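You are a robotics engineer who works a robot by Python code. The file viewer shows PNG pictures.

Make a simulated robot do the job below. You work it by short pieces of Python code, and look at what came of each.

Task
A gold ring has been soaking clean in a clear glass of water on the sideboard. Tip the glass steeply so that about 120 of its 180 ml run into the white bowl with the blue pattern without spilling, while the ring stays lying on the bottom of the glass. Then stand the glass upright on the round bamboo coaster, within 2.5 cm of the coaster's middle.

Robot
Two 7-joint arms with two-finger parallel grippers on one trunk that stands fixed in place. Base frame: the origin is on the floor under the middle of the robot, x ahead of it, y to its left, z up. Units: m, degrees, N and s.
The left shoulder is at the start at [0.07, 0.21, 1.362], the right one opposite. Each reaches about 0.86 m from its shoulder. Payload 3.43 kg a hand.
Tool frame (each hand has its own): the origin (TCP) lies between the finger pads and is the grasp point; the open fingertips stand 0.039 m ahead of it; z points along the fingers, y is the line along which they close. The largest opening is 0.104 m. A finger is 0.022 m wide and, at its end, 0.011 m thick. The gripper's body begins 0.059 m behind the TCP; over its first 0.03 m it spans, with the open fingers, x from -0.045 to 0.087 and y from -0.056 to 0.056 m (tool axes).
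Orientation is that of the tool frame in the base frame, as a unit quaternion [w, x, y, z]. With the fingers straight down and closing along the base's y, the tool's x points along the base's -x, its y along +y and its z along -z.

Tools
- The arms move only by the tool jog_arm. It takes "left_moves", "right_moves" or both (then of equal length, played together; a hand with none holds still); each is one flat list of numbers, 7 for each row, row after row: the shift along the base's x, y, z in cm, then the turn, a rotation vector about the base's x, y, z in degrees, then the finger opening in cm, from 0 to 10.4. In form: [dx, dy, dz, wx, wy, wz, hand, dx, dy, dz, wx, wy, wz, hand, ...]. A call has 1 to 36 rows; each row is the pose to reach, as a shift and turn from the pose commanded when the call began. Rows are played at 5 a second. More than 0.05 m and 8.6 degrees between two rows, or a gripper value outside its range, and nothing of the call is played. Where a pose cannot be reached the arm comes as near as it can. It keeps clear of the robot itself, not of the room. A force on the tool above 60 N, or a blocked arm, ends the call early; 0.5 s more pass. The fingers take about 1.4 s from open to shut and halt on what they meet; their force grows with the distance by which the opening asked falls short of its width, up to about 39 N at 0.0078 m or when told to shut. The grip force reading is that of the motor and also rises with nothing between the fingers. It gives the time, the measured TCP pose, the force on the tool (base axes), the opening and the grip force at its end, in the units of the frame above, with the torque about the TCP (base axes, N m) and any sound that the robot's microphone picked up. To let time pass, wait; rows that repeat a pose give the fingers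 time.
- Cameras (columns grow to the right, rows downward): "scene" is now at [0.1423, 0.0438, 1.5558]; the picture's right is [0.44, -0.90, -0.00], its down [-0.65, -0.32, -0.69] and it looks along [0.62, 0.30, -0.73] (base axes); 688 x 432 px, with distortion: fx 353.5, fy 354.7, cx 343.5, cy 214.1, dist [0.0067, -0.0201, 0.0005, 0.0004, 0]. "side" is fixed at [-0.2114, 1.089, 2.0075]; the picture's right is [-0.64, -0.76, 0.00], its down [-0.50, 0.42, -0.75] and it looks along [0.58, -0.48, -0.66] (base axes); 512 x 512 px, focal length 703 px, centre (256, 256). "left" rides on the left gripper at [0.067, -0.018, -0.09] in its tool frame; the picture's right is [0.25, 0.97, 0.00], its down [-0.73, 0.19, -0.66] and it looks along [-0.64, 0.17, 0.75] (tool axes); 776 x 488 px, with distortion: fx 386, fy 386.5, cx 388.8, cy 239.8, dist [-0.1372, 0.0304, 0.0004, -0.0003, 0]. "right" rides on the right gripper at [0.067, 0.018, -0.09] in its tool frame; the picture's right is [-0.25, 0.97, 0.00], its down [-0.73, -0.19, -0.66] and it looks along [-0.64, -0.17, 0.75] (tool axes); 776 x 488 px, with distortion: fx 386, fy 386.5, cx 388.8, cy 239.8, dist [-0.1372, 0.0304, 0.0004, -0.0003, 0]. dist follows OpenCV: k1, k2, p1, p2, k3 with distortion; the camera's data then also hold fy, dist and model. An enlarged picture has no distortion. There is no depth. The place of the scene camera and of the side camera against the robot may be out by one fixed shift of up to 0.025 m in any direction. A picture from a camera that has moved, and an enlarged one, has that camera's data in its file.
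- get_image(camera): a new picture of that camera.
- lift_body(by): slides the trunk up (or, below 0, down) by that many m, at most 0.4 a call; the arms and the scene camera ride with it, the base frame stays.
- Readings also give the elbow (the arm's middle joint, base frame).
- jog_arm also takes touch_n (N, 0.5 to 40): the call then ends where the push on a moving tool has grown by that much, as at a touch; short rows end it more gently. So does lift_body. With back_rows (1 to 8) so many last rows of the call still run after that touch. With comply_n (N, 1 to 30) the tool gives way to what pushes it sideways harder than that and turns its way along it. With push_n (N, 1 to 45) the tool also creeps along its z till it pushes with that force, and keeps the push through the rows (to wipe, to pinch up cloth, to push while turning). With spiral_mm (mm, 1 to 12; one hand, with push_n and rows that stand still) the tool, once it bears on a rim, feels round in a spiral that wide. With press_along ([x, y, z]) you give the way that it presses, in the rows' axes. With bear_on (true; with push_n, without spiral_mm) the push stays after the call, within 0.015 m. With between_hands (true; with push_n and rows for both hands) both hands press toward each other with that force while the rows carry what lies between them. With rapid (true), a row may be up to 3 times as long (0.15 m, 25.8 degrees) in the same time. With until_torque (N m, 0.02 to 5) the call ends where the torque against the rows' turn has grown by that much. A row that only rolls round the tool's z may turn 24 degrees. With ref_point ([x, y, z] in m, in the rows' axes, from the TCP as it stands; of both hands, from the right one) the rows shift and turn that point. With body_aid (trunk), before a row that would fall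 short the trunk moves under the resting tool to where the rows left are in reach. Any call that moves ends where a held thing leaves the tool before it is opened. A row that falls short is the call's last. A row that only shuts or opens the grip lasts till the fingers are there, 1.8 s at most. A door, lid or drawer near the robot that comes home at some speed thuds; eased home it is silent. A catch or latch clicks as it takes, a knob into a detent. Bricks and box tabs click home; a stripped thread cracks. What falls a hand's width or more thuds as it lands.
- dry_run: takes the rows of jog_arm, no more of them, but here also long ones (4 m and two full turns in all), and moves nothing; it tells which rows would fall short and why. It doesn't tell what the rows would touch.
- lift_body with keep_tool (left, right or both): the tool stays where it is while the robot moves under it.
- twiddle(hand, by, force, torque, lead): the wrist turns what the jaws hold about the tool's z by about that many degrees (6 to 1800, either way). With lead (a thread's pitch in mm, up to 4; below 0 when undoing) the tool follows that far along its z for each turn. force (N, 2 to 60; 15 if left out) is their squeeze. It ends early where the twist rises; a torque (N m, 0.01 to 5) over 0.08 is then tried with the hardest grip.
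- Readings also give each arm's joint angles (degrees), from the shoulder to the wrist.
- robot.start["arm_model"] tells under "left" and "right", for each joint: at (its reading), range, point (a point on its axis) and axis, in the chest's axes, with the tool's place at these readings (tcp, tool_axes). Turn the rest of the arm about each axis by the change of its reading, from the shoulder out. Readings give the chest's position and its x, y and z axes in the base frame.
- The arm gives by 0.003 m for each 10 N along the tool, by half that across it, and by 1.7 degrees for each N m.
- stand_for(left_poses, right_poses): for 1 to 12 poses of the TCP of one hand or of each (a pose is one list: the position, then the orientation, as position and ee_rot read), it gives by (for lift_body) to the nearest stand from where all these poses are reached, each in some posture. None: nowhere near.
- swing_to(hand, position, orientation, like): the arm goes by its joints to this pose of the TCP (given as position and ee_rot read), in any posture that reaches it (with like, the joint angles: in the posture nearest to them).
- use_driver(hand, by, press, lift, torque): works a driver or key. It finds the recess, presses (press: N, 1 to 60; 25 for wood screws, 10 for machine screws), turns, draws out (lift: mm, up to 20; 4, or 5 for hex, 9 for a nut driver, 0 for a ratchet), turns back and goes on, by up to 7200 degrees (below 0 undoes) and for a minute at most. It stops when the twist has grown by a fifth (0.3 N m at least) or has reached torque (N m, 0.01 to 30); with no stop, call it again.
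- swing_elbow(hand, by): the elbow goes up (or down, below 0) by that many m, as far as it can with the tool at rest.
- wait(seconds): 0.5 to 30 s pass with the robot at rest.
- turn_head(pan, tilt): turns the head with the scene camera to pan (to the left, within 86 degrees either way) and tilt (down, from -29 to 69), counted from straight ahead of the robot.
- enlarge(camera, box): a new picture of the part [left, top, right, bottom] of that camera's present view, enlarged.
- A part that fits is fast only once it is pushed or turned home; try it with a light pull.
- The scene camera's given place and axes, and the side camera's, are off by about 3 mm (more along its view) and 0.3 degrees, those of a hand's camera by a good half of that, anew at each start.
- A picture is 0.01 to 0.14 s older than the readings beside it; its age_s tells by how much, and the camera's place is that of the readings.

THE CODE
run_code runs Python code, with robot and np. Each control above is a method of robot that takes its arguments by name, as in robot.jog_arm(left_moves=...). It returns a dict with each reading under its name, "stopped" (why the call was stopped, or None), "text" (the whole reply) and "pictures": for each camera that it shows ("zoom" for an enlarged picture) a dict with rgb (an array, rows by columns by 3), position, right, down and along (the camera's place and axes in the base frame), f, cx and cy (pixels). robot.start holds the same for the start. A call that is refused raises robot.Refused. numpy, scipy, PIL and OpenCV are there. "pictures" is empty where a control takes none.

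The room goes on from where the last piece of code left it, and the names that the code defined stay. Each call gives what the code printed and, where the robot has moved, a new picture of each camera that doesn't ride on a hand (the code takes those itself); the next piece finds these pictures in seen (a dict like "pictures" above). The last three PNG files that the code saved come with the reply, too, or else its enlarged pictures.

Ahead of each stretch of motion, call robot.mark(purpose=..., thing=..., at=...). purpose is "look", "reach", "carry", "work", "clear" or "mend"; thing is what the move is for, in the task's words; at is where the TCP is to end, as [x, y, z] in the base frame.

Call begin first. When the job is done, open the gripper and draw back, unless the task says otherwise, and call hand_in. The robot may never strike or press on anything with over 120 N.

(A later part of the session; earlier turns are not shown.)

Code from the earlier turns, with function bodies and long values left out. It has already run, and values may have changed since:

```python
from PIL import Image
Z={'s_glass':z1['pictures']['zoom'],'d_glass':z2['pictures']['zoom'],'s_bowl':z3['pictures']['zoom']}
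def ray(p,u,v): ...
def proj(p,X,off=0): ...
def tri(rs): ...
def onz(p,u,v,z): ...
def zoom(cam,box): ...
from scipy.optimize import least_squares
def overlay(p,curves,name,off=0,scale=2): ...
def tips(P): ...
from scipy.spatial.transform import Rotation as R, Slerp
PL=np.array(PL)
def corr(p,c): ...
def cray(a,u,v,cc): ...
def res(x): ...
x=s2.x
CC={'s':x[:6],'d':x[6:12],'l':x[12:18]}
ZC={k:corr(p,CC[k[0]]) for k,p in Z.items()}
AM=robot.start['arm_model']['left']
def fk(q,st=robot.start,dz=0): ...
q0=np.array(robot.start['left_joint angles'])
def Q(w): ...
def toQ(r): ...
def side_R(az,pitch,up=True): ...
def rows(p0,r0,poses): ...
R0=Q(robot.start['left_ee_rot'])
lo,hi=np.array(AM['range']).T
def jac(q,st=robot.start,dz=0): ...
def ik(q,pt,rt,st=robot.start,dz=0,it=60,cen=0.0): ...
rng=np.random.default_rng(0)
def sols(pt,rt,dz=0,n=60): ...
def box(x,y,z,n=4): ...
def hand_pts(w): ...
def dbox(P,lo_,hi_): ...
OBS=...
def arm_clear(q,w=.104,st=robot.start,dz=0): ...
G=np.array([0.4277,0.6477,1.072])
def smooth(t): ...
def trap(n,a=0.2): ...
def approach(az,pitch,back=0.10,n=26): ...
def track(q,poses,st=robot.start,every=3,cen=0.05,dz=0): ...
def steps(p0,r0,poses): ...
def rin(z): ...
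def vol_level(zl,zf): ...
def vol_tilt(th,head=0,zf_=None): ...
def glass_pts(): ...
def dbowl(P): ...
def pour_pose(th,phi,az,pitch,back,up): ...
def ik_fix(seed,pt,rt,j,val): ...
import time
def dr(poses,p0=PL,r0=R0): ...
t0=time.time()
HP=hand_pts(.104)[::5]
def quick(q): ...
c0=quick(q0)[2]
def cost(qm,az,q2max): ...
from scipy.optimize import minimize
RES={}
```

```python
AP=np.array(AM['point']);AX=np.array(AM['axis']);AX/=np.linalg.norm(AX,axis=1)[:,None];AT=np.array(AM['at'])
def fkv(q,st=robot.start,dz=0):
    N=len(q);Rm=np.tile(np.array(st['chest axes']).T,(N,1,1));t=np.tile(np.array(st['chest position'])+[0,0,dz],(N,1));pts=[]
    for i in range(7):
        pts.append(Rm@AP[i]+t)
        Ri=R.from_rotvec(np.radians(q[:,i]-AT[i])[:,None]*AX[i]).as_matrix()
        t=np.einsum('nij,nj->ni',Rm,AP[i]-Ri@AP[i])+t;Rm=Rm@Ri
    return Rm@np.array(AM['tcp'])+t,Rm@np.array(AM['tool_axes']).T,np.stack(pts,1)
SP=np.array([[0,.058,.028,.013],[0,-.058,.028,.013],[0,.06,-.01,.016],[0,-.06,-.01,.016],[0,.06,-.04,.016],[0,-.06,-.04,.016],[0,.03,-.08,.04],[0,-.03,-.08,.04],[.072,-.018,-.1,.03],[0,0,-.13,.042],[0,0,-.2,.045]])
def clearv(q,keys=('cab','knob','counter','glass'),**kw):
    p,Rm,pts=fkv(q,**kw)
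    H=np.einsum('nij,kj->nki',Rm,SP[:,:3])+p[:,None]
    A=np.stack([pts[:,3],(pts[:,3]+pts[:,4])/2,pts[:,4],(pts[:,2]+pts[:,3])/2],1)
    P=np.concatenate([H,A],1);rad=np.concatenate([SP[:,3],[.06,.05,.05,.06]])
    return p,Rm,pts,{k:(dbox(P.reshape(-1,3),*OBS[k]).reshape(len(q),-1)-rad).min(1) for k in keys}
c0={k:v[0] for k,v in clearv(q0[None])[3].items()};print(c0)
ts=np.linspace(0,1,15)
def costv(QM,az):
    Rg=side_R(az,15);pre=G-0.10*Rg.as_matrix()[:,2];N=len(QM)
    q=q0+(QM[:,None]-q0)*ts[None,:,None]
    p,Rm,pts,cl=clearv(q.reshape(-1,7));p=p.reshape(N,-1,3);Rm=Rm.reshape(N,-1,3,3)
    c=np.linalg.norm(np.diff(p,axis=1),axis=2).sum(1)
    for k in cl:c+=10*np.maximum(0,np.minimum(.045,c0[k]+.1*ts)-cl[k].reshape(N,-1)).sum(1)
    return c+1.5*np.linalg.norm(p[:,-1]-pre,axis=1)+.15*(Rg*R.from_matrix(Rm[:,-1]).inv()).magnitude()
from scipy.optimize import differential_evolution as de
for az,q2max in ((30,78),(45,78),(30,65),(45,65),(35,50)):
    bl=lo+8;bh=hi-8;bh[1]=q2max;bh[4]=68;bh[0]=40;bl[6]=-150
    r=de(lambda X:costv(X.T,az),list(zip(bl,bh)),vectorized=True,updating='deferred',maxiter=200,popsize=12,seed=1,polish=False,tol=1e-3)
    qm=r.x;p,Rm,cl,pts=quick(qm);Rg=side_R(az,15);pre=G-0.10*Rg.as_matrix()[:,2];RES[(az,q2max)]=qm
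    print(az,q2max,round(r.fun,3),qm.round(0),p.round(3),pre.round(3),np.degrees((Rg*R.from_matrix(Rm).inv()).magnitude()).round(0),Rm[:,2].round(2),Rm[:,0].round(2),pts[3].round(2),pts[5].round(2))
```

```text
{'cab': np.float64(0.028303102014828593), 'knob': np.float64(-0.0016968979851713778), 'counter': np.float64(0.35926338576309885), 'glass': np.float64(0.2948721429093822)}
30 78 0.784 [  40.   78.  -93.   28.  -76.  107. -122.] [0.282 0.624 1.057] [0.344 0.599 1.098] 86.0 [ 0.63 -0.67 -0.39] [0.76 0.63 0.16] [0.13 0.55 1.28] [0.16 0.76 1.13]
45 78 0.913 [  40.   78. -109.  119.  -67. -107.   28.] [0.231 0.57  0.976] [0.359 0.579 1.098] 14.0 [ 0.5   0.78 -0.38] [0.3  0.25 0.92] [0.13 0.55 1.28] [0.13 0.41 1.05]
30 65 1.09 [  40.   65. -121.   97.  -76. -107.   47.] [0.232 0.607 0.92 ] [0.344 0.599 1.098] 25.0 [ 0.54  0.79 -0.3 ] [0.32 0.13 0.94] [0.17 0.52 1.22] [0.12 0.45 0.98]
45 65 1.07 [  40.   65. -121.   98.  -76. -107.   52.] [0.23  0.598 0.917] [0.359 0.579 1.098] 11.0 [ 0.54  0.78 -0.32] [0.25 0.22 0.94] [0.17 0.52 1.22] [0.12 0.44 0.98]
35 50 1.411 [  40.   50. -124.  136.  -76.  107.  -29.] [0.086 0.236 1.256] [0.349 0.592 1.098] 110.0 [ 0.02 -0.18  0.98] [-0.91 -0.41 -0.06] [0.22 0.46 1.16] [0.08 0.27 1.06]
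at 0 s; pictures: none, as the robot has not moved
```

```python
def ik_fix(seed,pt,rt,j,val,dz=0,st=robot.start):
    def f(q):
        p,Rm,_,_=fk(q,st,dz);return np.concatenate([pt-p,0.3*(rt*R.from_matrix(Rm).inv()).as_rotvec(),[(q[j]-val)*0.01]])
    r=least_squares(f,np.clip(seed,lo+1,hi-1),bounds=(lo,hi));return r.x,np.linalg.norm(r.fun)
ts2=np.linspace(0,1,11)
def path2(QM,qp):
    return np.concatenate([q0+(QM[:,None]-q0)*ts2[None,:,None],QM[:,None]+(qp-QM[:,None])*ts2[None,1:,None]],1)
def cost2(QM,qp,dz,c0):
    N=len(QM);q=path2(QM,qp)
    p,Rm,pts,cl=clearv(q.reshape(-1,7),dz=dz);p=p.reshape(N,-1,3);Rm=Rm.reshape(N,-1,3,3)
    c=np.linalg.norm(np.diff(p,axis=1),axis=2).sum(1)
    ang=np.arccos(np.clip((np.einsum('nkij,nkij->nk',Rm[:,1:],Rm[:,:-1])-1)/2,-1,1)).sum(1)
    tt=np.linspace(0,2,21)
    for k in cl:c+=10*np.maximum(0,np.minimum(.035 if k=='glass' else .045,c0[k]+.1*tt)-cl[k].reshape(N,-1)).sum(1)
    return c+.1*ang+.0005*(np.linalg.norm(QM-q0,axis=1)+np.linalg.norm(QM-qp,axis=1))
R2={}
for dz,az,q2 in ((0,35,45),(0,45,50),(0,35,30),(-.1,35,35),(-.1,25,35)):
    Rg=side_R(az,15);pre=G-0.10*Rg.as_matrix()[:,2]
    qp,e=ik_fix([-40,q2,20,120,20,-40,-120],pre,Rg,1,q2,dz)
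    c0={k:v[0] for k,v in clearv(q0[None],dz=dz)[3].items()}
    init=np.clip((q0+qp)/2+rng.normal(0,30,(80,7)),lo+6,hi-6)
    r=de(lambda X:cost2(X.T,qp,dz,c0),list(zip(lo+5,hi-5)),vectorized=True,updating='deferred',maxiter=150,init=init,seed=1,polish=False,tol=1e-3)
    qm=r.x;q=path2(qm[None],qp)[0];p,Rm,pts,cl=clearv(q,dz=dz);R2[(dz,az,q2)]=(qm,qp)
    print(dz,az,q2,round(r.fun,3),qm.round(0),qp.round(0),round(e,4),'len',np.linalg.norm(np.diff(p,axis=0),axis=1).sum().round(3))
    print(np.concatenate([p,Rm[:,:,2],pts[:,3]],1)[::2].round(2))
```

```text
0 35 45 1.471 [ 40. 142. -20. 138. -55.  31. 104.] [ -52.   45.   29.  123.   20.  -35. -127.] 0.0 len 0.791
[[ 0.28  0.43  1.41  0.    0.   -1.    0.03  0.42  1.65]
 [ 0.27  0.44  1.4   0.07  0.05 -1.    0.01  0.42  1.64]
 [ 0.27  0.45  1.39  0.14  0.07 -0.99 -0.02  0.42  1.63]
 [ 0.26  0.45  1.38  0.23  0.09 -0.97 -0.04  0.43  1.62]
 [ 0.26  0.45  1.36  0.31  0.09 -0.95 -0.06  0.43  1.61]
 [ 0.27  0.44  1.35  0.4   0.07 -0.91 -0.09  0.44  1.59]
 [ 0.39  0.36  1.31  0.54 -0.26 -0.8   0.03  0.51  1.55]
 [ 0.47  0.28  1.28  0.66 -0.55 -0.52  0.1   0.55  1.44]
 [ 0.51  0.3   1.27  0.85 -0.49 -0.19  0.09  0.56  1.32]
 [ 0.5   0.43  1.2   0.99 -0.04 -0.09  0.01  0.53  1.23]
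 [ 0.35  0.59  1.1   0.79  0.55 -0.26 -0.1   0.47  1.19]]
0 45 50 1.455 [ 54.  98. -79. 139. -20. -71.  21.] [ -40.   50.   10.  126.   50.  -49. -145.] 0.0 len 0.77
[[ 0.28  0.43  1.41  0.    0.   -1.    0.03  0.42  1.65]
 [ 0.3   0.51  1.34  0.21  0.14 -0.97  0.01  0.46  1.6 ]
 [ 0.34  0.55  1.27  0.43  0.24 -0.87 -0.01  0.51  1.55]
 [ 0.38  0.56  1.22  0.61  0.31 -0.72 -0.    0.54  1.49]
 [ 0.4   0.53  1.18  0.72  0.4  -0.56  0.02  0.56  1.43]
 [ 0.41  0.5   1.16  0.73  0.52 -0.44  0.06  0.56  1.38]
 [ 0.47  0.43  1.15  0.83  0.33 -0.45  0.1   0.56  1.34]
 [ 0.5   0.38  1.14  0.89  0.2  -0.42  0.12  0.55  1.28]
 [ 0.5   0.39  1.13  0.91  0.22 -0.36  0.09  0.54  1.22]
 [ 0.46  0.47  1.11  0.86  0.4  -0.31  0.03  0.51  1.18]
 [ 0.36  0.58  1.1   0.68  0.68 -0.26 -0.05  0.48  1.17]]
0 35 30 1.505 [ 60. 142. -35. 139. -40.  29.  43.] [ -38.   30.   41.  123.   -2.  -35. -133.] 0.0 len 0.833
[[ 0.28  0.43  1.41  0.    0.   -1.    0.03  0.42  1.65]
 [ 0.27  0.45  1.41  0.13  0.02 -0.99 -0.01  0.42  1.64]
 [ 0.26  0.45  1.4   0.27  0.02 -0.96 -0.05  0.43  1.62]
 [ 0.26  0.45  1.39  0.42 -0.   -0.91 -0.09  0.43  1.59]
 [ 0.27  0.44  1.38  0.56 -0.05 -0.82 -0.12  0.44  1.56]
 [ 0.28  0.42  1.38  0.7  -0.12 -0.71 -0.15  0.44  1.52]
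 [ 0.4   0.34  1.37  0.71 -0.38 -0.59 -0.02  0.52  1.51]
 [ 0.47  0.27  1.36  0.74 -0.6  -0.31  0.08  0.56  1.41]
 [ 0.52  0.3   1.34  0.87 -0.5   0.    0.1   0.55  1.27]
 [ 0.51  0.43  1.25  1.   -0.03  0.04  0.03  0.5   1.16]
 [ 0.35  0.59  1.1   0.79  0.55 -0.26 -0.1   0.4   1.11]]
-0.1 35 35 1.417 [ 40. 142.  -0. 139. -65.  31.  82.] [ -30.   35.   63.  133.  -43.  -46. -106.] 0.0 len 0.618
[[ 0.28  0.43  1.31  0.    0.   -1.    0.03  0.42  1.55]
 [ 0.27  0.43  1.31  0.09  0.07 -0.99  0.01  0.42  1.54]
 [ 0.27  0.44  1.31  0.18  0.13 -0.97 -0.02  0.42  1.53]
 [ 0.27  0.43  1.31  0.28  0.18 -0.94 -0.04  0.42  1.52]
 [ 0.27  0.43  1.31  0.39  0.22 -0.89 -0.06  0.43  1.51]
 [ 0.27  0.42  1.31  0.5   0.24 -0.83 -0.08  0.43  1.5 ]
 [ 0.39  0.36  1.29  0.68 -0.05 -0.73  0.02  0.51  1.44]
 [ 0.45  0.32  1.28  0.81 -0.31 -0.49  0.08  0.56  1.33]
 [ 0.49  0.35  1.27  0.94 -0.28 -0.21  0.09  0.56  1.2 ]
 [ 0.47  0.46  1.21  0.99  0.07 -0.1   0.04  0.52  1.09]
 [ 0.35  0.59  1.1   0.79  0.55 -0.26 -0.06  0.43  1.02]]
-0.1 25 35 1.489 [ 53. 142.  -7. 139. -56.  34.  42.] [ -32.   35.   71.  127.  -50.  -27. -108.] 0.0 len 0.68
[[ 0.28  0.43  1.31  0.    0.   -1.    0.03  0.42  1.55]
 [ 0.27  0.43  1.32  0.13  0.05 -0.99 -0.01  0.42  1.54]
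 [ 0.27  0.43  1.32  0.26  0.08 -0.96 -0.04  0.42  1.53]
 [ 0.27  0.43  1.33  0.4   0.1  -0.91 -0.08  0.42  1.51]
 [ 0.27  0.42  1.33  0.53  0.1  -0.84 -0.11  0.43  1.48]
 [ 0.27  0.4   1.34  0.66  0.09 -0.75 -0.13  0.43  1.45]
 [ 0.37  0.34  1.33  0.74 -0.18 -0.65 -0.01  0.51  1.43]
 [ 0.44  0.31  1.32  0.79 -0.42 -0.44  0.07  0.56  1.34]
 [ 0.48  0.34  1.3   0.89 -0.42 -0.18  0.09  0.56  1.21]
 [ 0.47  0.46  1.23  0.99 -0.09 -0.08  0.04  0.52  1.09]
 [ 0.34  0.61  1.1   0.88  0.41 -0.26 -0.07  0.44  1.03]]
at 0 s; pictures: none, as the robot has not moved
```

```python
def approach2(az,pitch,Wc,azc,back=0.10,n=26,rollp=1.0,pp=1.0):
    Rg=side_R(az,pitch);zg=Rg.as_matrix()[:,2];pre=G-back*zg
    W0=PL+[0,0,.2];W1=pre-.2*zg;Wa=W0+[-0.03,0.02,-0.2]
    out=[]
    for t in trap(n,0.15):
        a=az+azc*6.75*t*t*(1-t)
        Rt=side_R(a,90+(pitch-90)*t**pp)*R.from_rotvec([0,0,-(180-az)*(1-t**rollp)],degrees=True)
        W=(1-t)**3*W0+3*t*(1-t)**2*Wa+3*t*t*(1-t)*np.array(Wc)+t**3*W1
        out.append((W+.2*Rt.as_matrix()[:,2],Rt,10.4))
    return out
def plen(A,p0=PL): return np.linalg.norm(np.diff([p0]+[a[0] for a in A],axis=0),axis=1).sum()
def hclear(A,keys=('counter','glass')):
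    return {k:round(float(min((dbox(r.apply(SP[:,:3])+p,*OBS[k])-SP[:,3]).min() for p,r,w in A)),3) for k in keys}
def carry_probe(az,pitch,azb=-15):
    return [(G,side_R(az,pitch),10.4),(G+[0,0,.03],side_R(az,pitch),5.5),(np.array([.53,.45,1.13]),side_R(0,pitch),5.5)]+[pour_pose(th,-90,azb,pitch,b,u)[:2]+(5.5,) for th,b,u in [(0,.07,.13),(45,.033,.07),(75,.03,.055)]]
def trackq(q,poses,cen=0.05):
    em=0
    for p,r,w in poses: q,e,_=ik(q,p,r,cen=cen);em=max(em,e)
    return q,em
found=[];t0=time.time();n=0
while time.time()-t0<45:
    az=rng.uniform(20,50);Wc=[rng.uniform(.15,.36),rng.uniform(.3,.6),rng.uniform(.95,1.3)];azc=rng.uniform(-30,20);pp=rng.uniform(.7,1.2)
    A=approach2(az,15,Wc,azc,pp=pp);h=hclear(A)
    if min(h.values())<0.025: continue
    n+=1
    t=dr(A[1::2]+carry_probe(az,15))
    if 'every' in t or 'row 17' in t[:40] and '18' not in t[:45]:
        q,em=trackq(q0,A)
        found.append((plen(A),az,Wc,azc,pp,t));print(round(plen(A),3),round(az),np.round(Wc,2),round(azc),round(pp,2),h,q.round(0),t[:70])
print(n)
```

```text
0.411 37 [0.18 0.41 1.29] -24 1.03 {'counter': 0.057, 'glass': 0.027} [  62.   92. -138.  122.   83.  -46. -118.] left hand would fall short: row 17 (row 17: joint 6 at its end (1 is a
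0.389 22 [0.15 0.49 1.25] -8 1.02 {'counter': 0.046, 'glass': 0.034} [  75.  107. -140.  114.   52.  -19. -103.] left hand would fall short: row 17 (row 17: joint 6 at its end (1 is a
0.389 29 [0.2  0.4  1.23] 0 0.86 {'counter': 0.045, 'glass': 0.038} [  57.   99. -131.  118.   68.  -33. -107.] left hand would fall short: row 17 (row 17: joint 6 at its end (1 is a
0.389 23 [0.15 0.47 1.21] 12 0.85 {'counter': 0.051, 'glass': 0.026} [  62.  103. -133.  114.   60.  -23. -102.] left hand would fall short: row 17 (row 17: joint 6 at its end (1 is a
0.367 34 [0.2  0.55 1.24] -6 1.19 {'counter': 0.037, 'glass': 0.038} [  40.   94. -116.  121.   78.  -42. -113.] left hand would fall short: row 17 (row 17: joint 6 at its end (1 is a
0.463 24 [0.16 0.42 1.09] 13 0.99 {'counter': 0.029, 'glass': 0.035} [  34.   99. -113.  114.   69.  -26. -101.] left hand would fall short: row 17 (row 17: joint 6 at its end (1 is a
0.374 25 [0.2  0.48 1.22] 6 0.9 {'counter': 0.043, 'glass': 0.035} [  46.  100. -122.  115.   67.  -27. -102.] left hand would fall short: row 17 (row 17: joint 6 at its end (1 is a
0.368 38 [0.15 0.55 1.2 ] -12 0.94 {'counter': 0.036, 'glass': 0.042} [  72.   91. -147.  122.   84.  -47. -119.] left hand would fall short: row 17 (row 17: joint 6 at its end (1 is a
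0.375 29 [0.18 0.46 1.22] -1 0.83 {'counter': 0.046, 'glass': 0.038} [  57.   99. -131.  118.   69.  -34. -107.] left hand would fall short: row 17 (row 17: joint 6 at its end (1 is a
0.405 29 [0.17 0.41 1.19] 11 1.09 {'counter': 0.046, 'glass': 0.038} [  53.   99. -128.  118.   69.  -32. -106.] left hand would fall short: row 17 (row 17: joint 6 at its end (1 is a
0.415 23 [0.26 0.36 1.21] 16 1.14 {'counter': 0.032, 'glass': 0.034} [  25.   99. -107.  113.   71.  -25.  -99.] left hand would fall short: row 17 (row 17: joint 6 at its end (1 is a
0.452 29 [0.17 0.42 1.11] 5 1.1 {'counter': 0.026, 'glass': 0.038} [  33.   97. -112.  118.   73.  -34. -106.] left hand would fall short: row 17 (row 17: joint 6 at its end (1 is a
0.377 24 [0.17 0.59 1.3 ] -17 0.74 {'counter': 0.058, 'glass': 0.026} [  75.  106. -141.  115.   55.  -23. -104.] left hand would fall short: row 17 (row 17: joint 6 at its end (1 is a
0.393 33 [0.18 0.42 1.25] 16 1.16 {'counter': 0.057, 'glass': 0.03} [  55.   95. -130.  120.   75.  -40. -112.] left hand would fall short: row 17 (row 17: joint 6 at its end (1 is a
0.387 29 [0.16 0.45 1.2 ] 0 0.92 {'counter': 0.041, 'glass': 0.038} [  61.   99. -134.  118.   67.  -32. -107.] left hand would fall short: row 17 (row 17: joint 6 at its end (1 is a
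0.377 39 [0.16 0.58 1.27] -9 0.76 {'counter': 0.058, 'glass': 0.027} [  72.   91. -147.  123.   84.  -48. -120.] left hand would fall short: row 17 (row 17: joint 6 at its end (1 is a
0.398 21 [0.18 0.48 1.26] -10 0.75 {'counter': 0.056, 'glass': 0.03} [  73.  107. -139.  113.   53.  -17. -102.] left hand would fall short: row 17 (row 17: joint 6 at its end (1 is a
0.418 27 [0.16 0.5  1.22] -24 1.06 {'counter': 0.031, 'glass': 0.027} [  66.  102. -136.  117.   63.  -28. -105.] left hand would fall short: row 17 (row 17: joint 6 at its end (1 is a
0.398 27 [0.29 0.39 1.17] 20 0.82 {'counter': 0.03, 'glass': 0.027} [   7.   97.  -90.  116.   76.  -32. -103.] left hand would fall short: row 17 (row 17: joint 6 at its end (1 is a
0.384 35 [0.31 0.41 1.2 ] 15 0.97 {'counter': 0.032, 'glass': 0.027} [  -6.   93.  -74.  121.   83.  -43. -113.] left hand would fall short: row 17 (row 17: joint 6 at its end (1 is a
0.403 23 [0.27 0.36 1.29] 9 1.03 {'counter': 0.055, 'glass': 0.035} [  39.  100. -117.  114.   68.  -25. -100.] left hand would fall short: row 17 (row 17: joint 6 at its end (1 is a
0.423 47 [0.19 0.45 1.1 ] 0 0.89 {'counter': 0.025, 'glass': 0.031} [ -33.   70.  -20.  125.   83.  -54. -146.] left hand would fall short: row 17 (row 17: joint 6 at its end (1 is a
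0.387 36 [0.24 0.37 1.28] -1 1.13 {'counter': 0.053, 'glass': 0.041} [  44.   93. -120.  122.   81.  -44. -115.] left hand would fall short: row 17 (row 17: joint 6 at its end (1 is a
0.373 37 [0.24 0.44 1.29] -3 1.19 {'counter': 0.052, 'glass': 0.04} [  36.   92. -113.  122.   83.  -45. -117.] left hand would fall short: row 17 (row 17: joint 6 at its end (1 is a
0.386 36 [0.3  0.44 1.23] 4 0.91 {'counter': 0.042, 'glass': 0.027} [  12.   92.  -89.  122.   83.  -45. -116.] left hand would fall short: row 17 (row 17: joint 6 at its end (1 is a
0.365 38 [0.29 0.42 1.27] 13 1.18 {'counter': 0.053, 'glass': 0.029} [  62.   91. -137.  122.   84.  -47. -119.] left hand would fall short: row 17 (row 17: joint 6 at its end (1 is a
0.388 35 [0.27 0.4  1.18] 9 0.74 {'counter': 0.032, 'glass': 0.041} [  13.   93.  -92.  121.   81.  -43. -113.] left hand would fall short: row 17 (row 17: joint 6 at its end (1 is a
0.393 21 [0.26 0.34 1.28] 20 1.05 {'counter': 0.055, 'glass': 0.034} [  43.  101. -121.  112.   65.  -21.  -99.] left hand would fall short: row 17 (row 17: joint 6 at its end (1 is a
0.445 39 [0.27 0.32 1.18] -9 0.79 {'counter': 0.028, 'glass': 0.025} [ -61.   87.  -12.  123.   84.  -48. -122.] left hand would fall short: row 17 (row 17: joint 6 at its end (1 is a
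0.405 33 [0.27 0.36 1.24] 0 0.77 {'counter': 0.05, 'glass': 0.029} [  33.   95. -110.  120.   77.  -39. -110.] left hand would fall short: row 17 (row 17: joint 6 at its end (1 is a
0.387 26 [0.19 0.53 1.27] -18 1.1 {'counter': 0.049, 'glass': 0.025} [  59.  101. -132.  116.   65.  -29. -105.] left hand would fall short: row 17 (row 17: joint 6 at its end (1 is a
0.39 22 [0.24 0.49 1.23] 9 0.72 {'counter': 0.049, 'glass': 0.026} [  37.  100. -116.  113.   68.  -23.  -99.] left hand would fall short: row 17 (row 17: joint 6 at its end (1 is a
81
at 0 s; pictures: scene, side
```

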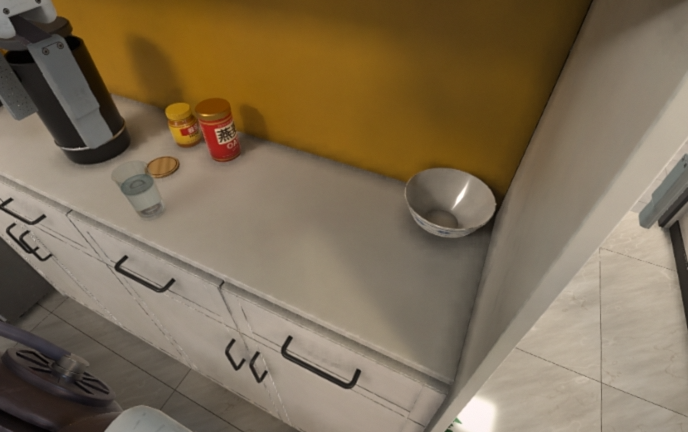

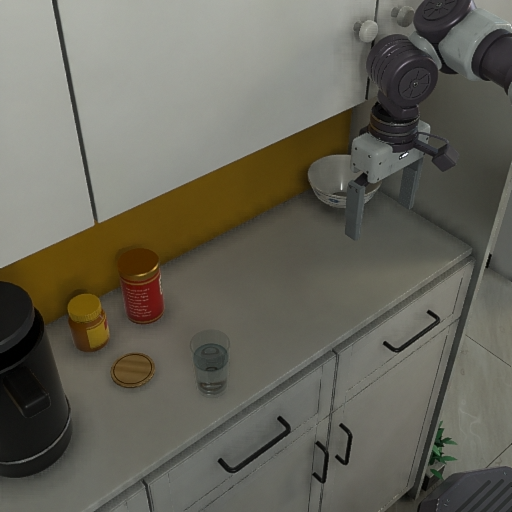

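```python
def rows(p0,r0,poses):
    out=[];prev=np.zeros(3)
    for p,r,w in poses:
        v=(r*r0.inv()).as_rotvec(degrees=True);a=np.linalg.norm(v)
        if a>1e-6:
            v2=v*(a-360)/a
            if np.linalg.norm(v2-prev)<np.linalg.norm(v-prev): v=v2
        prev=v
        out+=list((np.array(p)-p0)*100)+list(v)+[w]
    return [float(v) for v in out]
for az in (20,25,30,35):
  for nm,A in (('a1',approach(az,15)),('a2',approach2(az,15,[.2,.48,1.24],4,pp=.9)),('a3',approach2(az,15,[.25,.42,1.23],6,pp=.9))):
    cp=carry_probe(az,15)
    print(az,nm,round(plen(A),3),hclear(A),trackq(q0,A)[0].round(0),'|',dr(A[1::2]+cp)[:90],'|',dr(A[1::2]+cp[:2]+cp[3:])[:90])
```

```text
20 a1 0.37 {'counter': 0.058, 'glass': 0.033} [  90.  114. -143.  113.   39.  -14. -105.] | left hand would fall short: row 16, 17, 18, 19 (row 16: joint 1, 3 at its end (1 is at the | left hand would fall short: row 16, 17, 18 (row 16: joint 1, 2, 3 at its end (1 is at the 
20 a2 0.383 {'counter': 0.046, 'glass': 0.033} [  53.  103. -127.  111.   62.  -19.  -99.] | every row is in reach | every row is in reach
20 a3 0.406 {'counter': 0.04, 'glass': 0.032} [  38.  101. -117.  111.   66.  -20.  -98.] | every row is in reach | every row is in reach
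25 a1 0.367 {'counter': 0.058, 'glass': 0.035} [  88.  111. -146.  116.   47.  -23. -107.] | left hand would fall short: row 16, 17, 18, 19 (row 16: joint 1, 3 at its end (1 is at the | left hand would fall short: row 16, 17, 18 (row 16: joint 1, 2, 3 at its end (1 is at the 
25 a2 0.372 {'counter': 0.048, 'glass': 0.035} [  50.  100. -125.  115.   66.  -27. -103.] | every row is in reach | every row is in reach
25 a3 0.393 {'counter': 0.041, 'glass': 0.035} [  35.   99. -114.  115.   70.  -28. -102.] | every row is in reach | every row is in reach
30 a1 0.363 {'counter': 0.058, 'glass': 0.038} [  80.  103. -147.  119.   62.  -33. -110.] | left hand would fall short: row 16, 17, 18, 19 (row 16: joint 1, 3 at its end (1 is at the | left hand would fall short: row 16, 17, 18 (row 16: joint 1, 2, 3 at its end (1 is at the 
30 a2 0.365 {'counter': 0.051, 'glass': 0.036} [  47.   97. -123.  119.   72.  -35. -108.] | every row is in reach | every row is in reach
30 a3 0.38 {'counter': 0.043, 'glass': 0.038} [  32.   96. -110.  118.   74.  -35. -107.] | every row is in reach | every row is in reach
35 a1 0.361 {'counter': 0.058, 'glass': 0.041} [  68.   95. -142.  121.   76.  -42. -115.] | every row is in reach | every row is in reach
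35 a2 0.363 {'counter': 0.053, 'glass': 0.03} [  42.   93. -118.  121.   79.  -43. -114.] | every row is in reach | every row is in reach
35 a3 0.369 {'counter': 0.046, 'glass': 0.041} [  28.   93. -105.  121.   81.  -43. -114.] | every row is in reach | every row is in reach
at 0 s; pictures: scene, side
```

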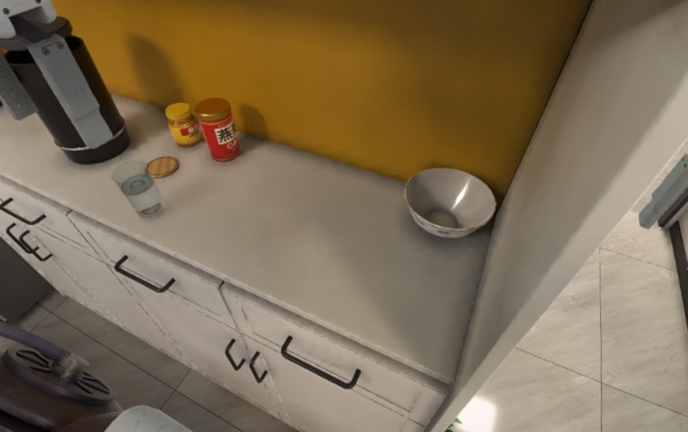

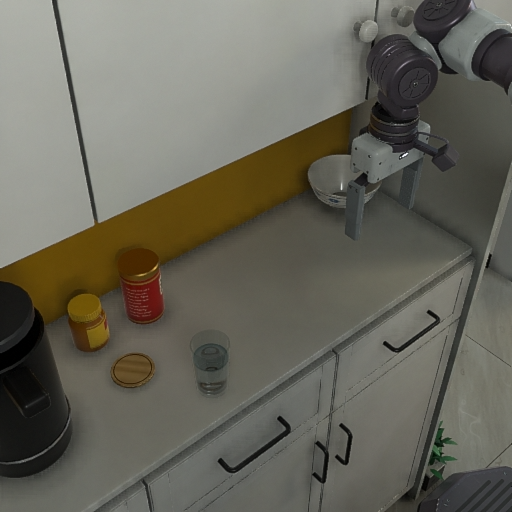

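```python
AZ=30;PITCH=15
A=approach2(AZ,PITCH,[.24,.43,1.23],6,pp=.9,n=27)
print(steps(PL,R0,A),hclear(A),dr(A+carry_probe(AZ,PITCH)))
track(q0,A)
def show(r):
    print({k:r.get(k) for k in ('stopped','t','left_position','left_ee_rot','left_wrist_force','left_ft_torque','left_width','left_grasp_force','left_joint angles','left_elbow','chest position')})
assert 'every row' in dr(A+carry_probe(AZ,PITCH))
robot.mark(purpose='reach',thing='glass of water',at=[float(v) for v in G])
st=robot.jog_arm(left_moves=rows(PL,R0,A));print(st['text'])
CP,CR=A[-1][0],A[-1][1]
pl1=robot.get_image(camera='left')['pictures']['left'];Image.fromarray(pl1['rgb']).save('l.png')
```

```text
(np.float64(0.025724504006509143), np.float64(7.612538780734739)) {'counter': 0.044, 'glass': 0.038} every row is in reach
0 [0.283 0.434 1.409] [ 13. 144.   1. 114. -79.  54. 113.] 0.0 el [0.03 0.42 1.65] knob -0.015
3 [0.298 0.451 1.363] [ 17. 138.  -2. 122. -71.  41. 111.] 0.0 el [0.02 0.45 1.62] knob -0.008
6 [0.319 0.475 1.297] [ 20. 130. -10. 132. -66.  18.  99.] 0.0 el [0.02 0.49 1.58] knob 0.024
9 [0.335 0.497 1.239] [ 22. 122. -21. 137. -61.  -5.  81.] 0.0 el [0.03 0.51 1.54] knob 0.073
12 [0.346 0.518 1.191] [ 26. 116. -36. 139. -55. -27.  58.] 0.0 el [0.03 0.54 1.5 ] glass 0.086
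15 [0.352 0.54  1.152] [ 35. 112. -59. 137. -36. -45.  22.] 0.0 el [0.02 0.55 1.46] glass 0.061
18 [0.353 0.561 1.123] [ 45. 109. -90. 133.  10. -53. -34.] 0.0 el [0.01 0.55 1.42] counter 0.045
21 [0.351 0.581 1.105] [  44.  102. -109.  127.   52.  -46.  -81.] 0.0 el [0.03 0.56 1.39] counter 0.042
24 [0.345 0.597 1.098] [  37.   97. -113.  120.   71.  -37. -104.] 0.0 el [0.05 0.56 1.37] glass 0.04
26 [0.344 0.599 1.098] [  34.   96. -112.  118.   74.  -35. -107.] 0.0 el [0.05 0.57 1.37] glass 0.039
t: 6.6
left_position: [0.3412, 0.5964, 1.0984]
left_ee_rot: [-0.157, 0.768, 0.206, 0.585]
left_wrist_force: [0.9, 0.4, -0.1]
left_ft_torque: [-0.01, 0.01, -0.02]
left_width: 0.104
left_grasp_force: 0.1
left_joint angles: [49.2, 97.9, -125.4, 120.2, 72.3, -34.7, -109.1]
left_elbow: [0.0395, 0.5702, 1.3653]
right_position: [0.5424, -0.2082, 1.2929]
right_ee_rot: [-0.001, 0.0, 1.0, -0.001]
right_wrist_force: [-0.4, 0.9, 0.4]
right_ft_torque: [-0.03, -0.02, 0.0]
right_width: 0.1041
right_grasp_force: 0.0
right_joint angles: [128.6, 25.3, -118.5, 85.0, -83.8, 35.0, 142.8]
right_elbow: [0.3385, -0.3356, 1.5584]
left joints allow a turn about the tool's z of: [60.0, -280.0]
trunk travel left (down, up): [-0.857, 0.083]
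chest position: [0.0055, 0.0029, 1.3617]
chest axes: [[1.0, 0.0, -0.0027], [0.0, 1.0, -0.0015], [0.0027, 0.0015, 1.0]]
head pan, tilt: [25.9, 46.3]
at 7 s; pictures: scene, side, l.png
```

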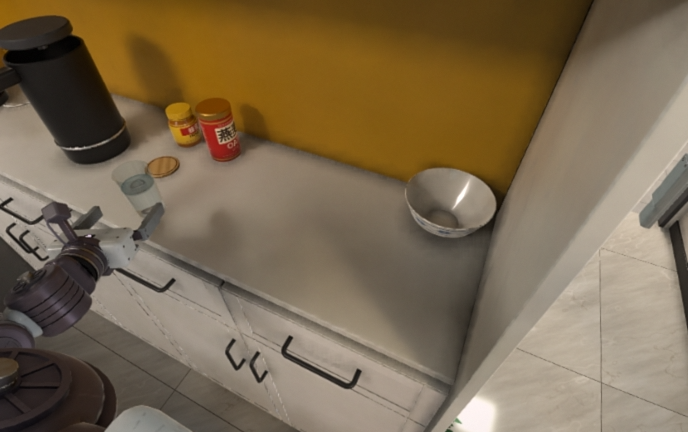

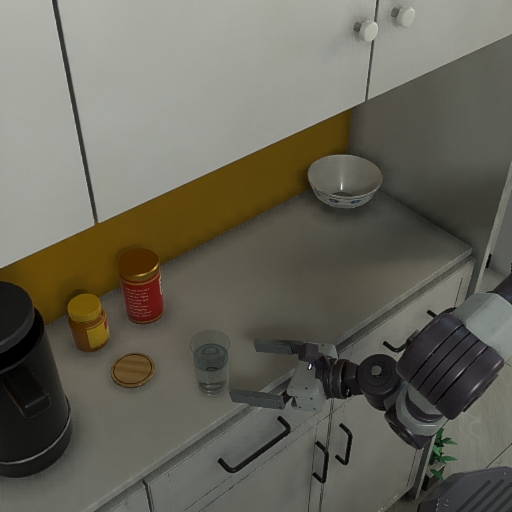

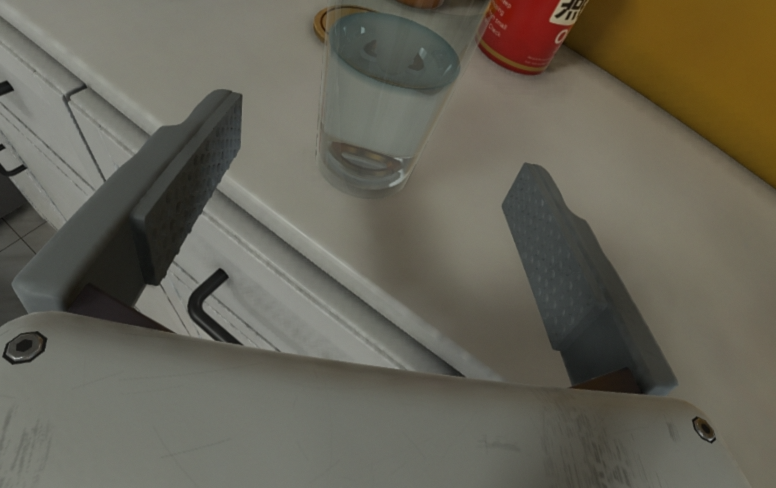

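```python
def circ(c,r,n=60,T=None):
    a=np.linspace(0,2*np.pi,n);P=np.stack([r*np.cos(a),r*np.sin(a),0*a],1)
    return (P if T is None else T.apply(P))+np.array(c)
Z['m1']=zoom('left',[260,0,520,210])
g=[0.4277,0.6477]
overlay(Z['m1'],[circ(g+[1.0979],.0306),circ(g+[1.021],.0283),circ(g+[1.130],.0339),circ([.5466,.7374,1.0263],.0338)],'a.png')
overlay(pl1,[[x[18:36].reshape(-1,3)[i]] for i in (2,4)],'b.png')
Z['d_bowl2']=zoom('side',[300,135,390,225]);ZC['d_bowl2']=corr(Z['d_bowl2'],CC['d'])
overlay(ZC['d_bowl2'],[circ([.6674,.0803,1.0915],.0865),circ([.6674,.0803,1.02],.035)],'c.png')
print((Q(st['left_ee_rot'])*CR.inv()).as_rotvec(degrees=True))
```

```text
[-0.19533479  0.35321748  0.03572408]
at 7 s; pictures: a.png, b.png, c.png
```

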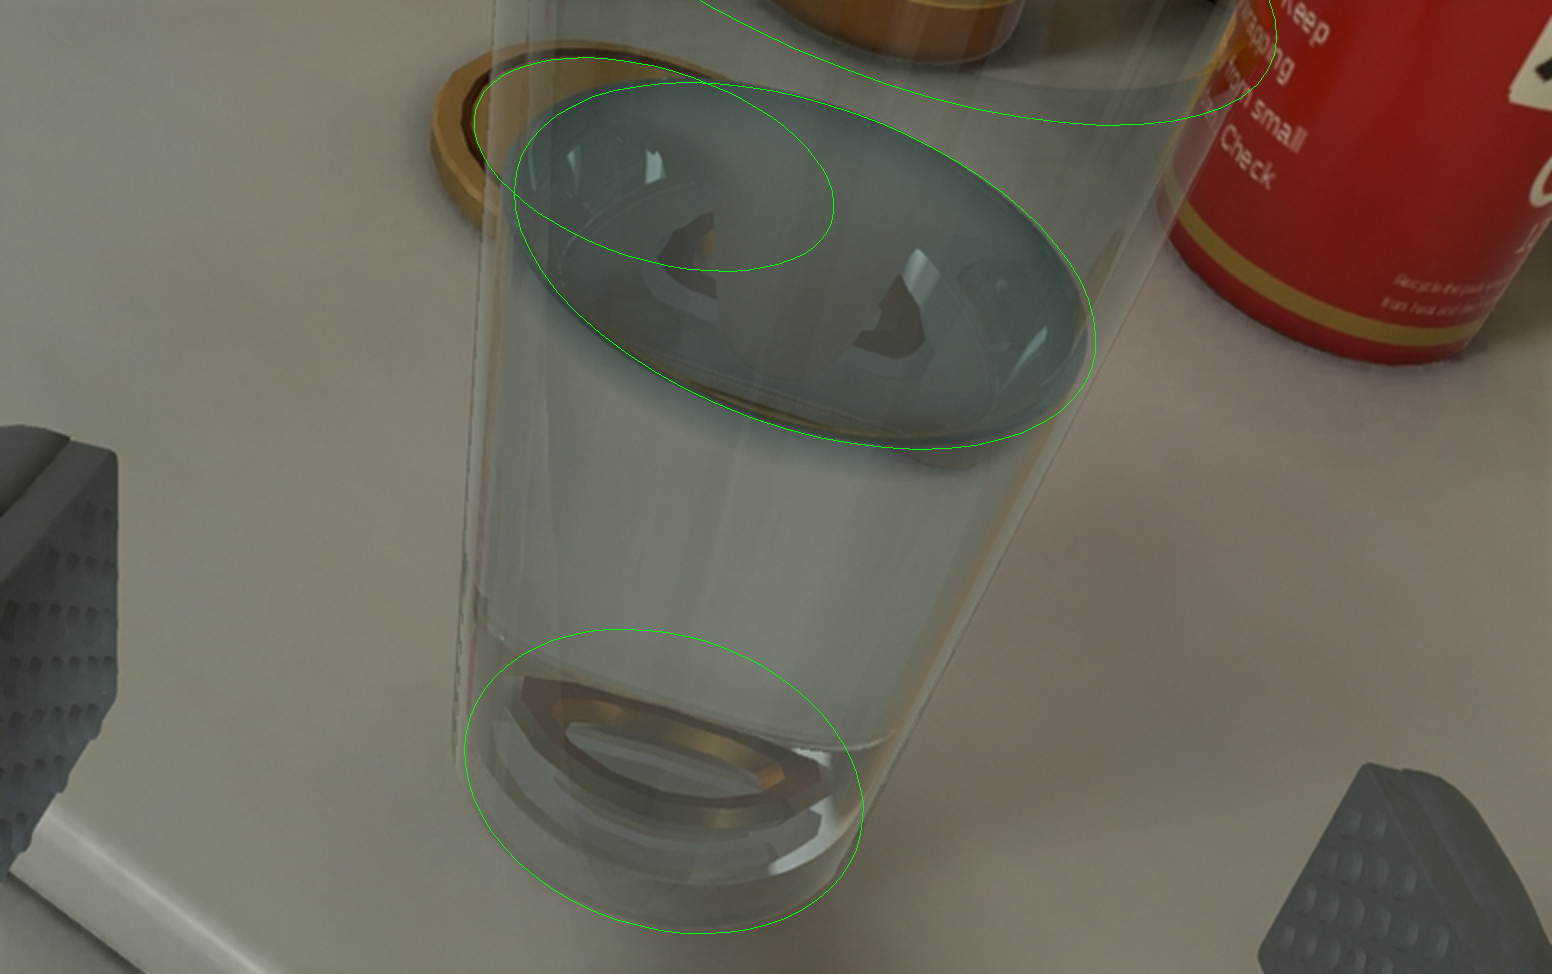

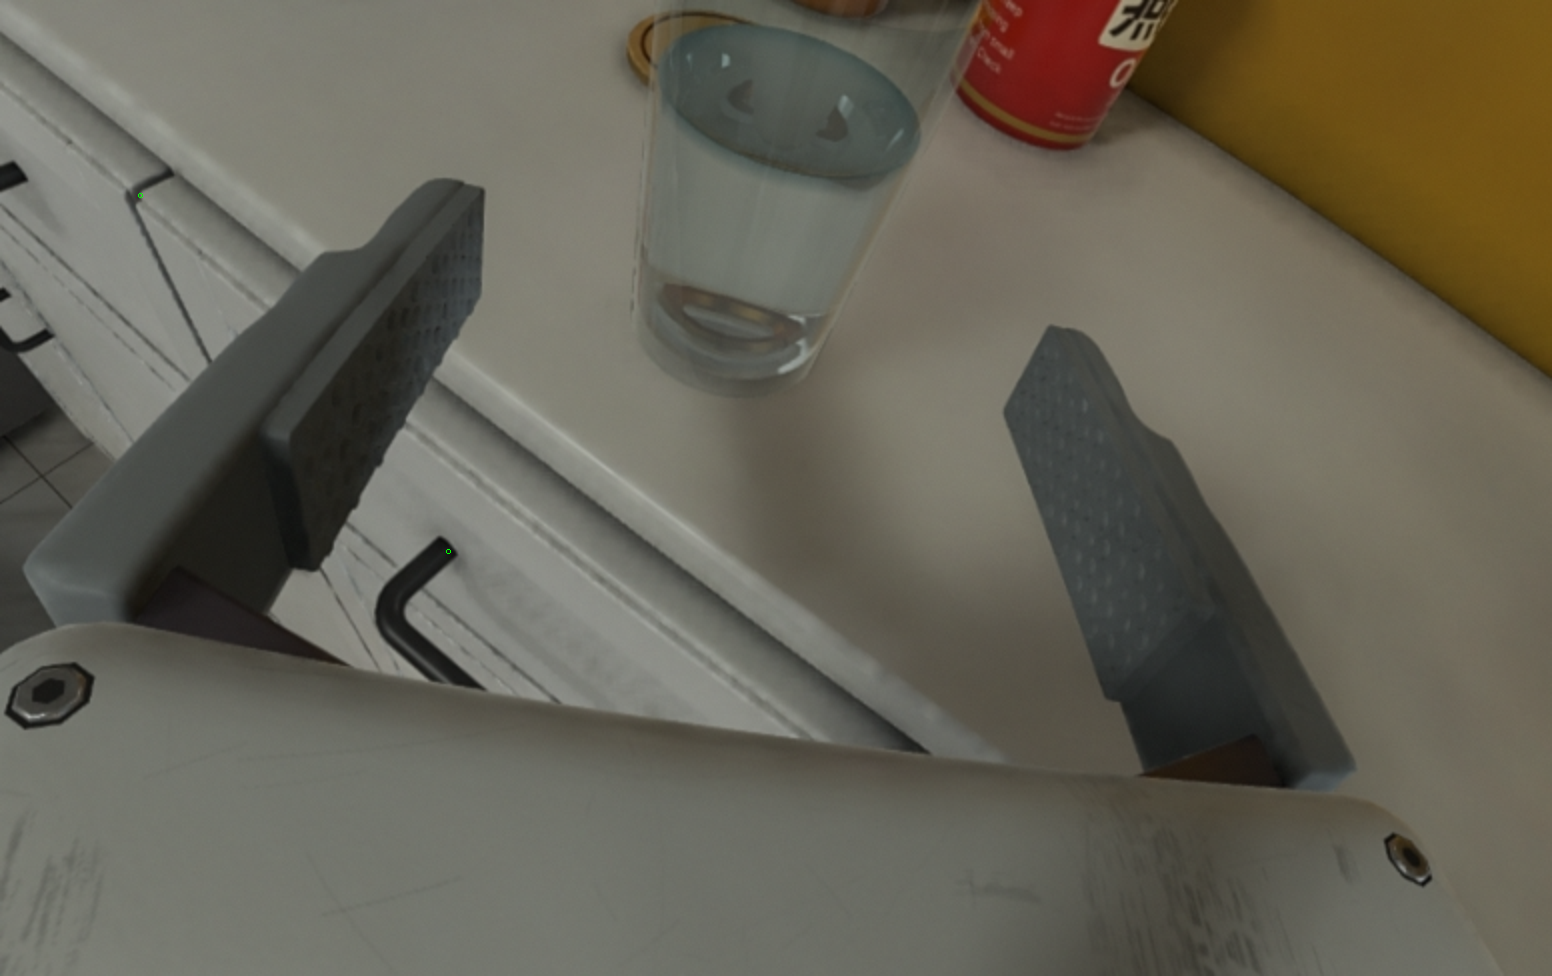

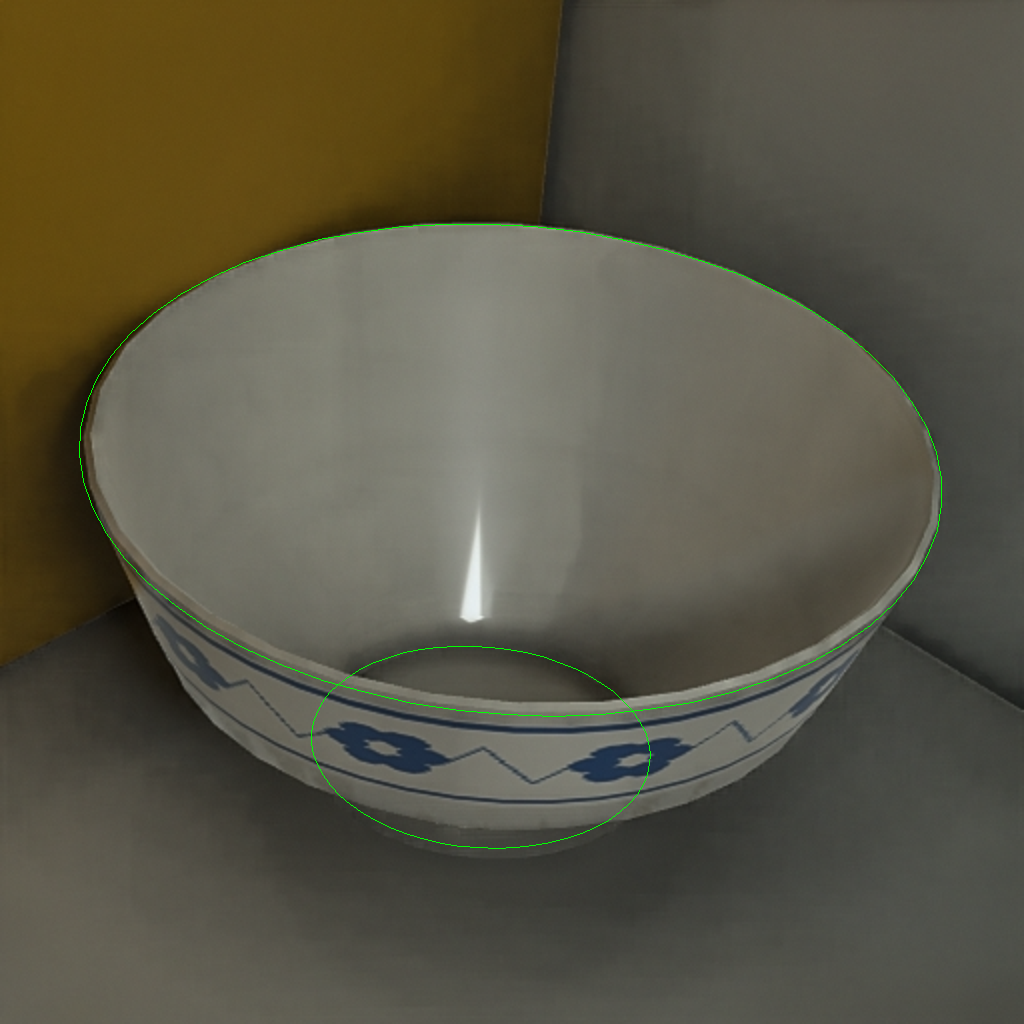

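```python
def cur(st): return np.array(st['left_position']),Q(st['left_ee_rot'])
p0,r0=cur(st)
G=np.array([0.4276,0.6482,1.072]);Rg=side_R(AZ,PITCH)
sl=Slerp([0,1],R.concatenate([r0,Rg]))
seq=[(p0+(G-p0)*t,sl(t),10.4-2.0*t*t) for t in np.clip(trap(8,.3),0,1)]+[(G,Rg,5.5)]*2
t=dr(seq+carry_probe(AZ,PITCH)[1:],p0,r0);print(t)
assert 'every row' in t
robot.mark(purpose='reach',thing='glass of water',at=[float(v) for v in G])
st=robot.jog_arm(left_moves=rows(p0,r0,seq));print(st['text'])
stG=st
pl2=robot.get_image(camera='left')['pictures']['left'];g=list(G[:2])
overlay(pl2,[circ(g+[1.0979],.0306),circ(g+[1.021],.0283),circ(g+[1.130],.0339)],'a.png')
Z['d_g2']=zoom('side',[165,310,285,430]);Image.fromarray(Z['d_g2']['rgb']).save('b.png')
Z['s_g2']=zoom('scene',[85,140,195,240]);Image.fromarray(Z['s_g2']['rgb']).save('c.png')
```

```text
every row is in reach
t: 9.9
left_position: [0.4293, 0.6494, 1.0731]
left_ee_rot: [-0.157, 0.767, 0.206, 0.588]
left_wrist_force: [1.0, -0.4, -0.6]
left_mean force: [-0.1, -0.26, -0.46]
left_ft_torque: [0.02, -0.03, -0.02]
left_width: 0.0637
left_grasp_force: 37.3
left_joint angles: [53.3, 91.2, -115.1, 100.5, 49.2, -34.8, -90.0]
left_elbow: [0.0766, 0.566, 1.3398]
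right_position: [0.5413, -0.2078, 1.2923]
right_ee_rot: [-0.001, 0.0, 1.0, -0.001]
right_wrist_force: [0.2, 0.7, -0.3]
right_mean force: [-0.27, -0.21, -0.36]
right_ft_torque: [0.01, -0.01, 0.0]
right_width: 0.1041
right_grasp_force: 0.0
right_joint angles: [128.6, 25.4, -118.4, 85.1, -83.8, 35.0, 142.9]
right_elbow: [0.3363, -0.3379, 1.5595]
left joints allow a turn about the tool's z of: [80.0, -260.0]
trunk travel left (down, up): [-0.857, 0.083]
chest position: [0.006, 0.0028, 1.361]
chest axes: [[1.0, -0.0001, -0.0033], [0.0001, 1.0, -0.0019], [0.0033, 0.0019, 1.0]]
head pan, tilt: [25.9, 46.3]
at 10 s; pictures: scene, side, a.png, b.png, c.png
```

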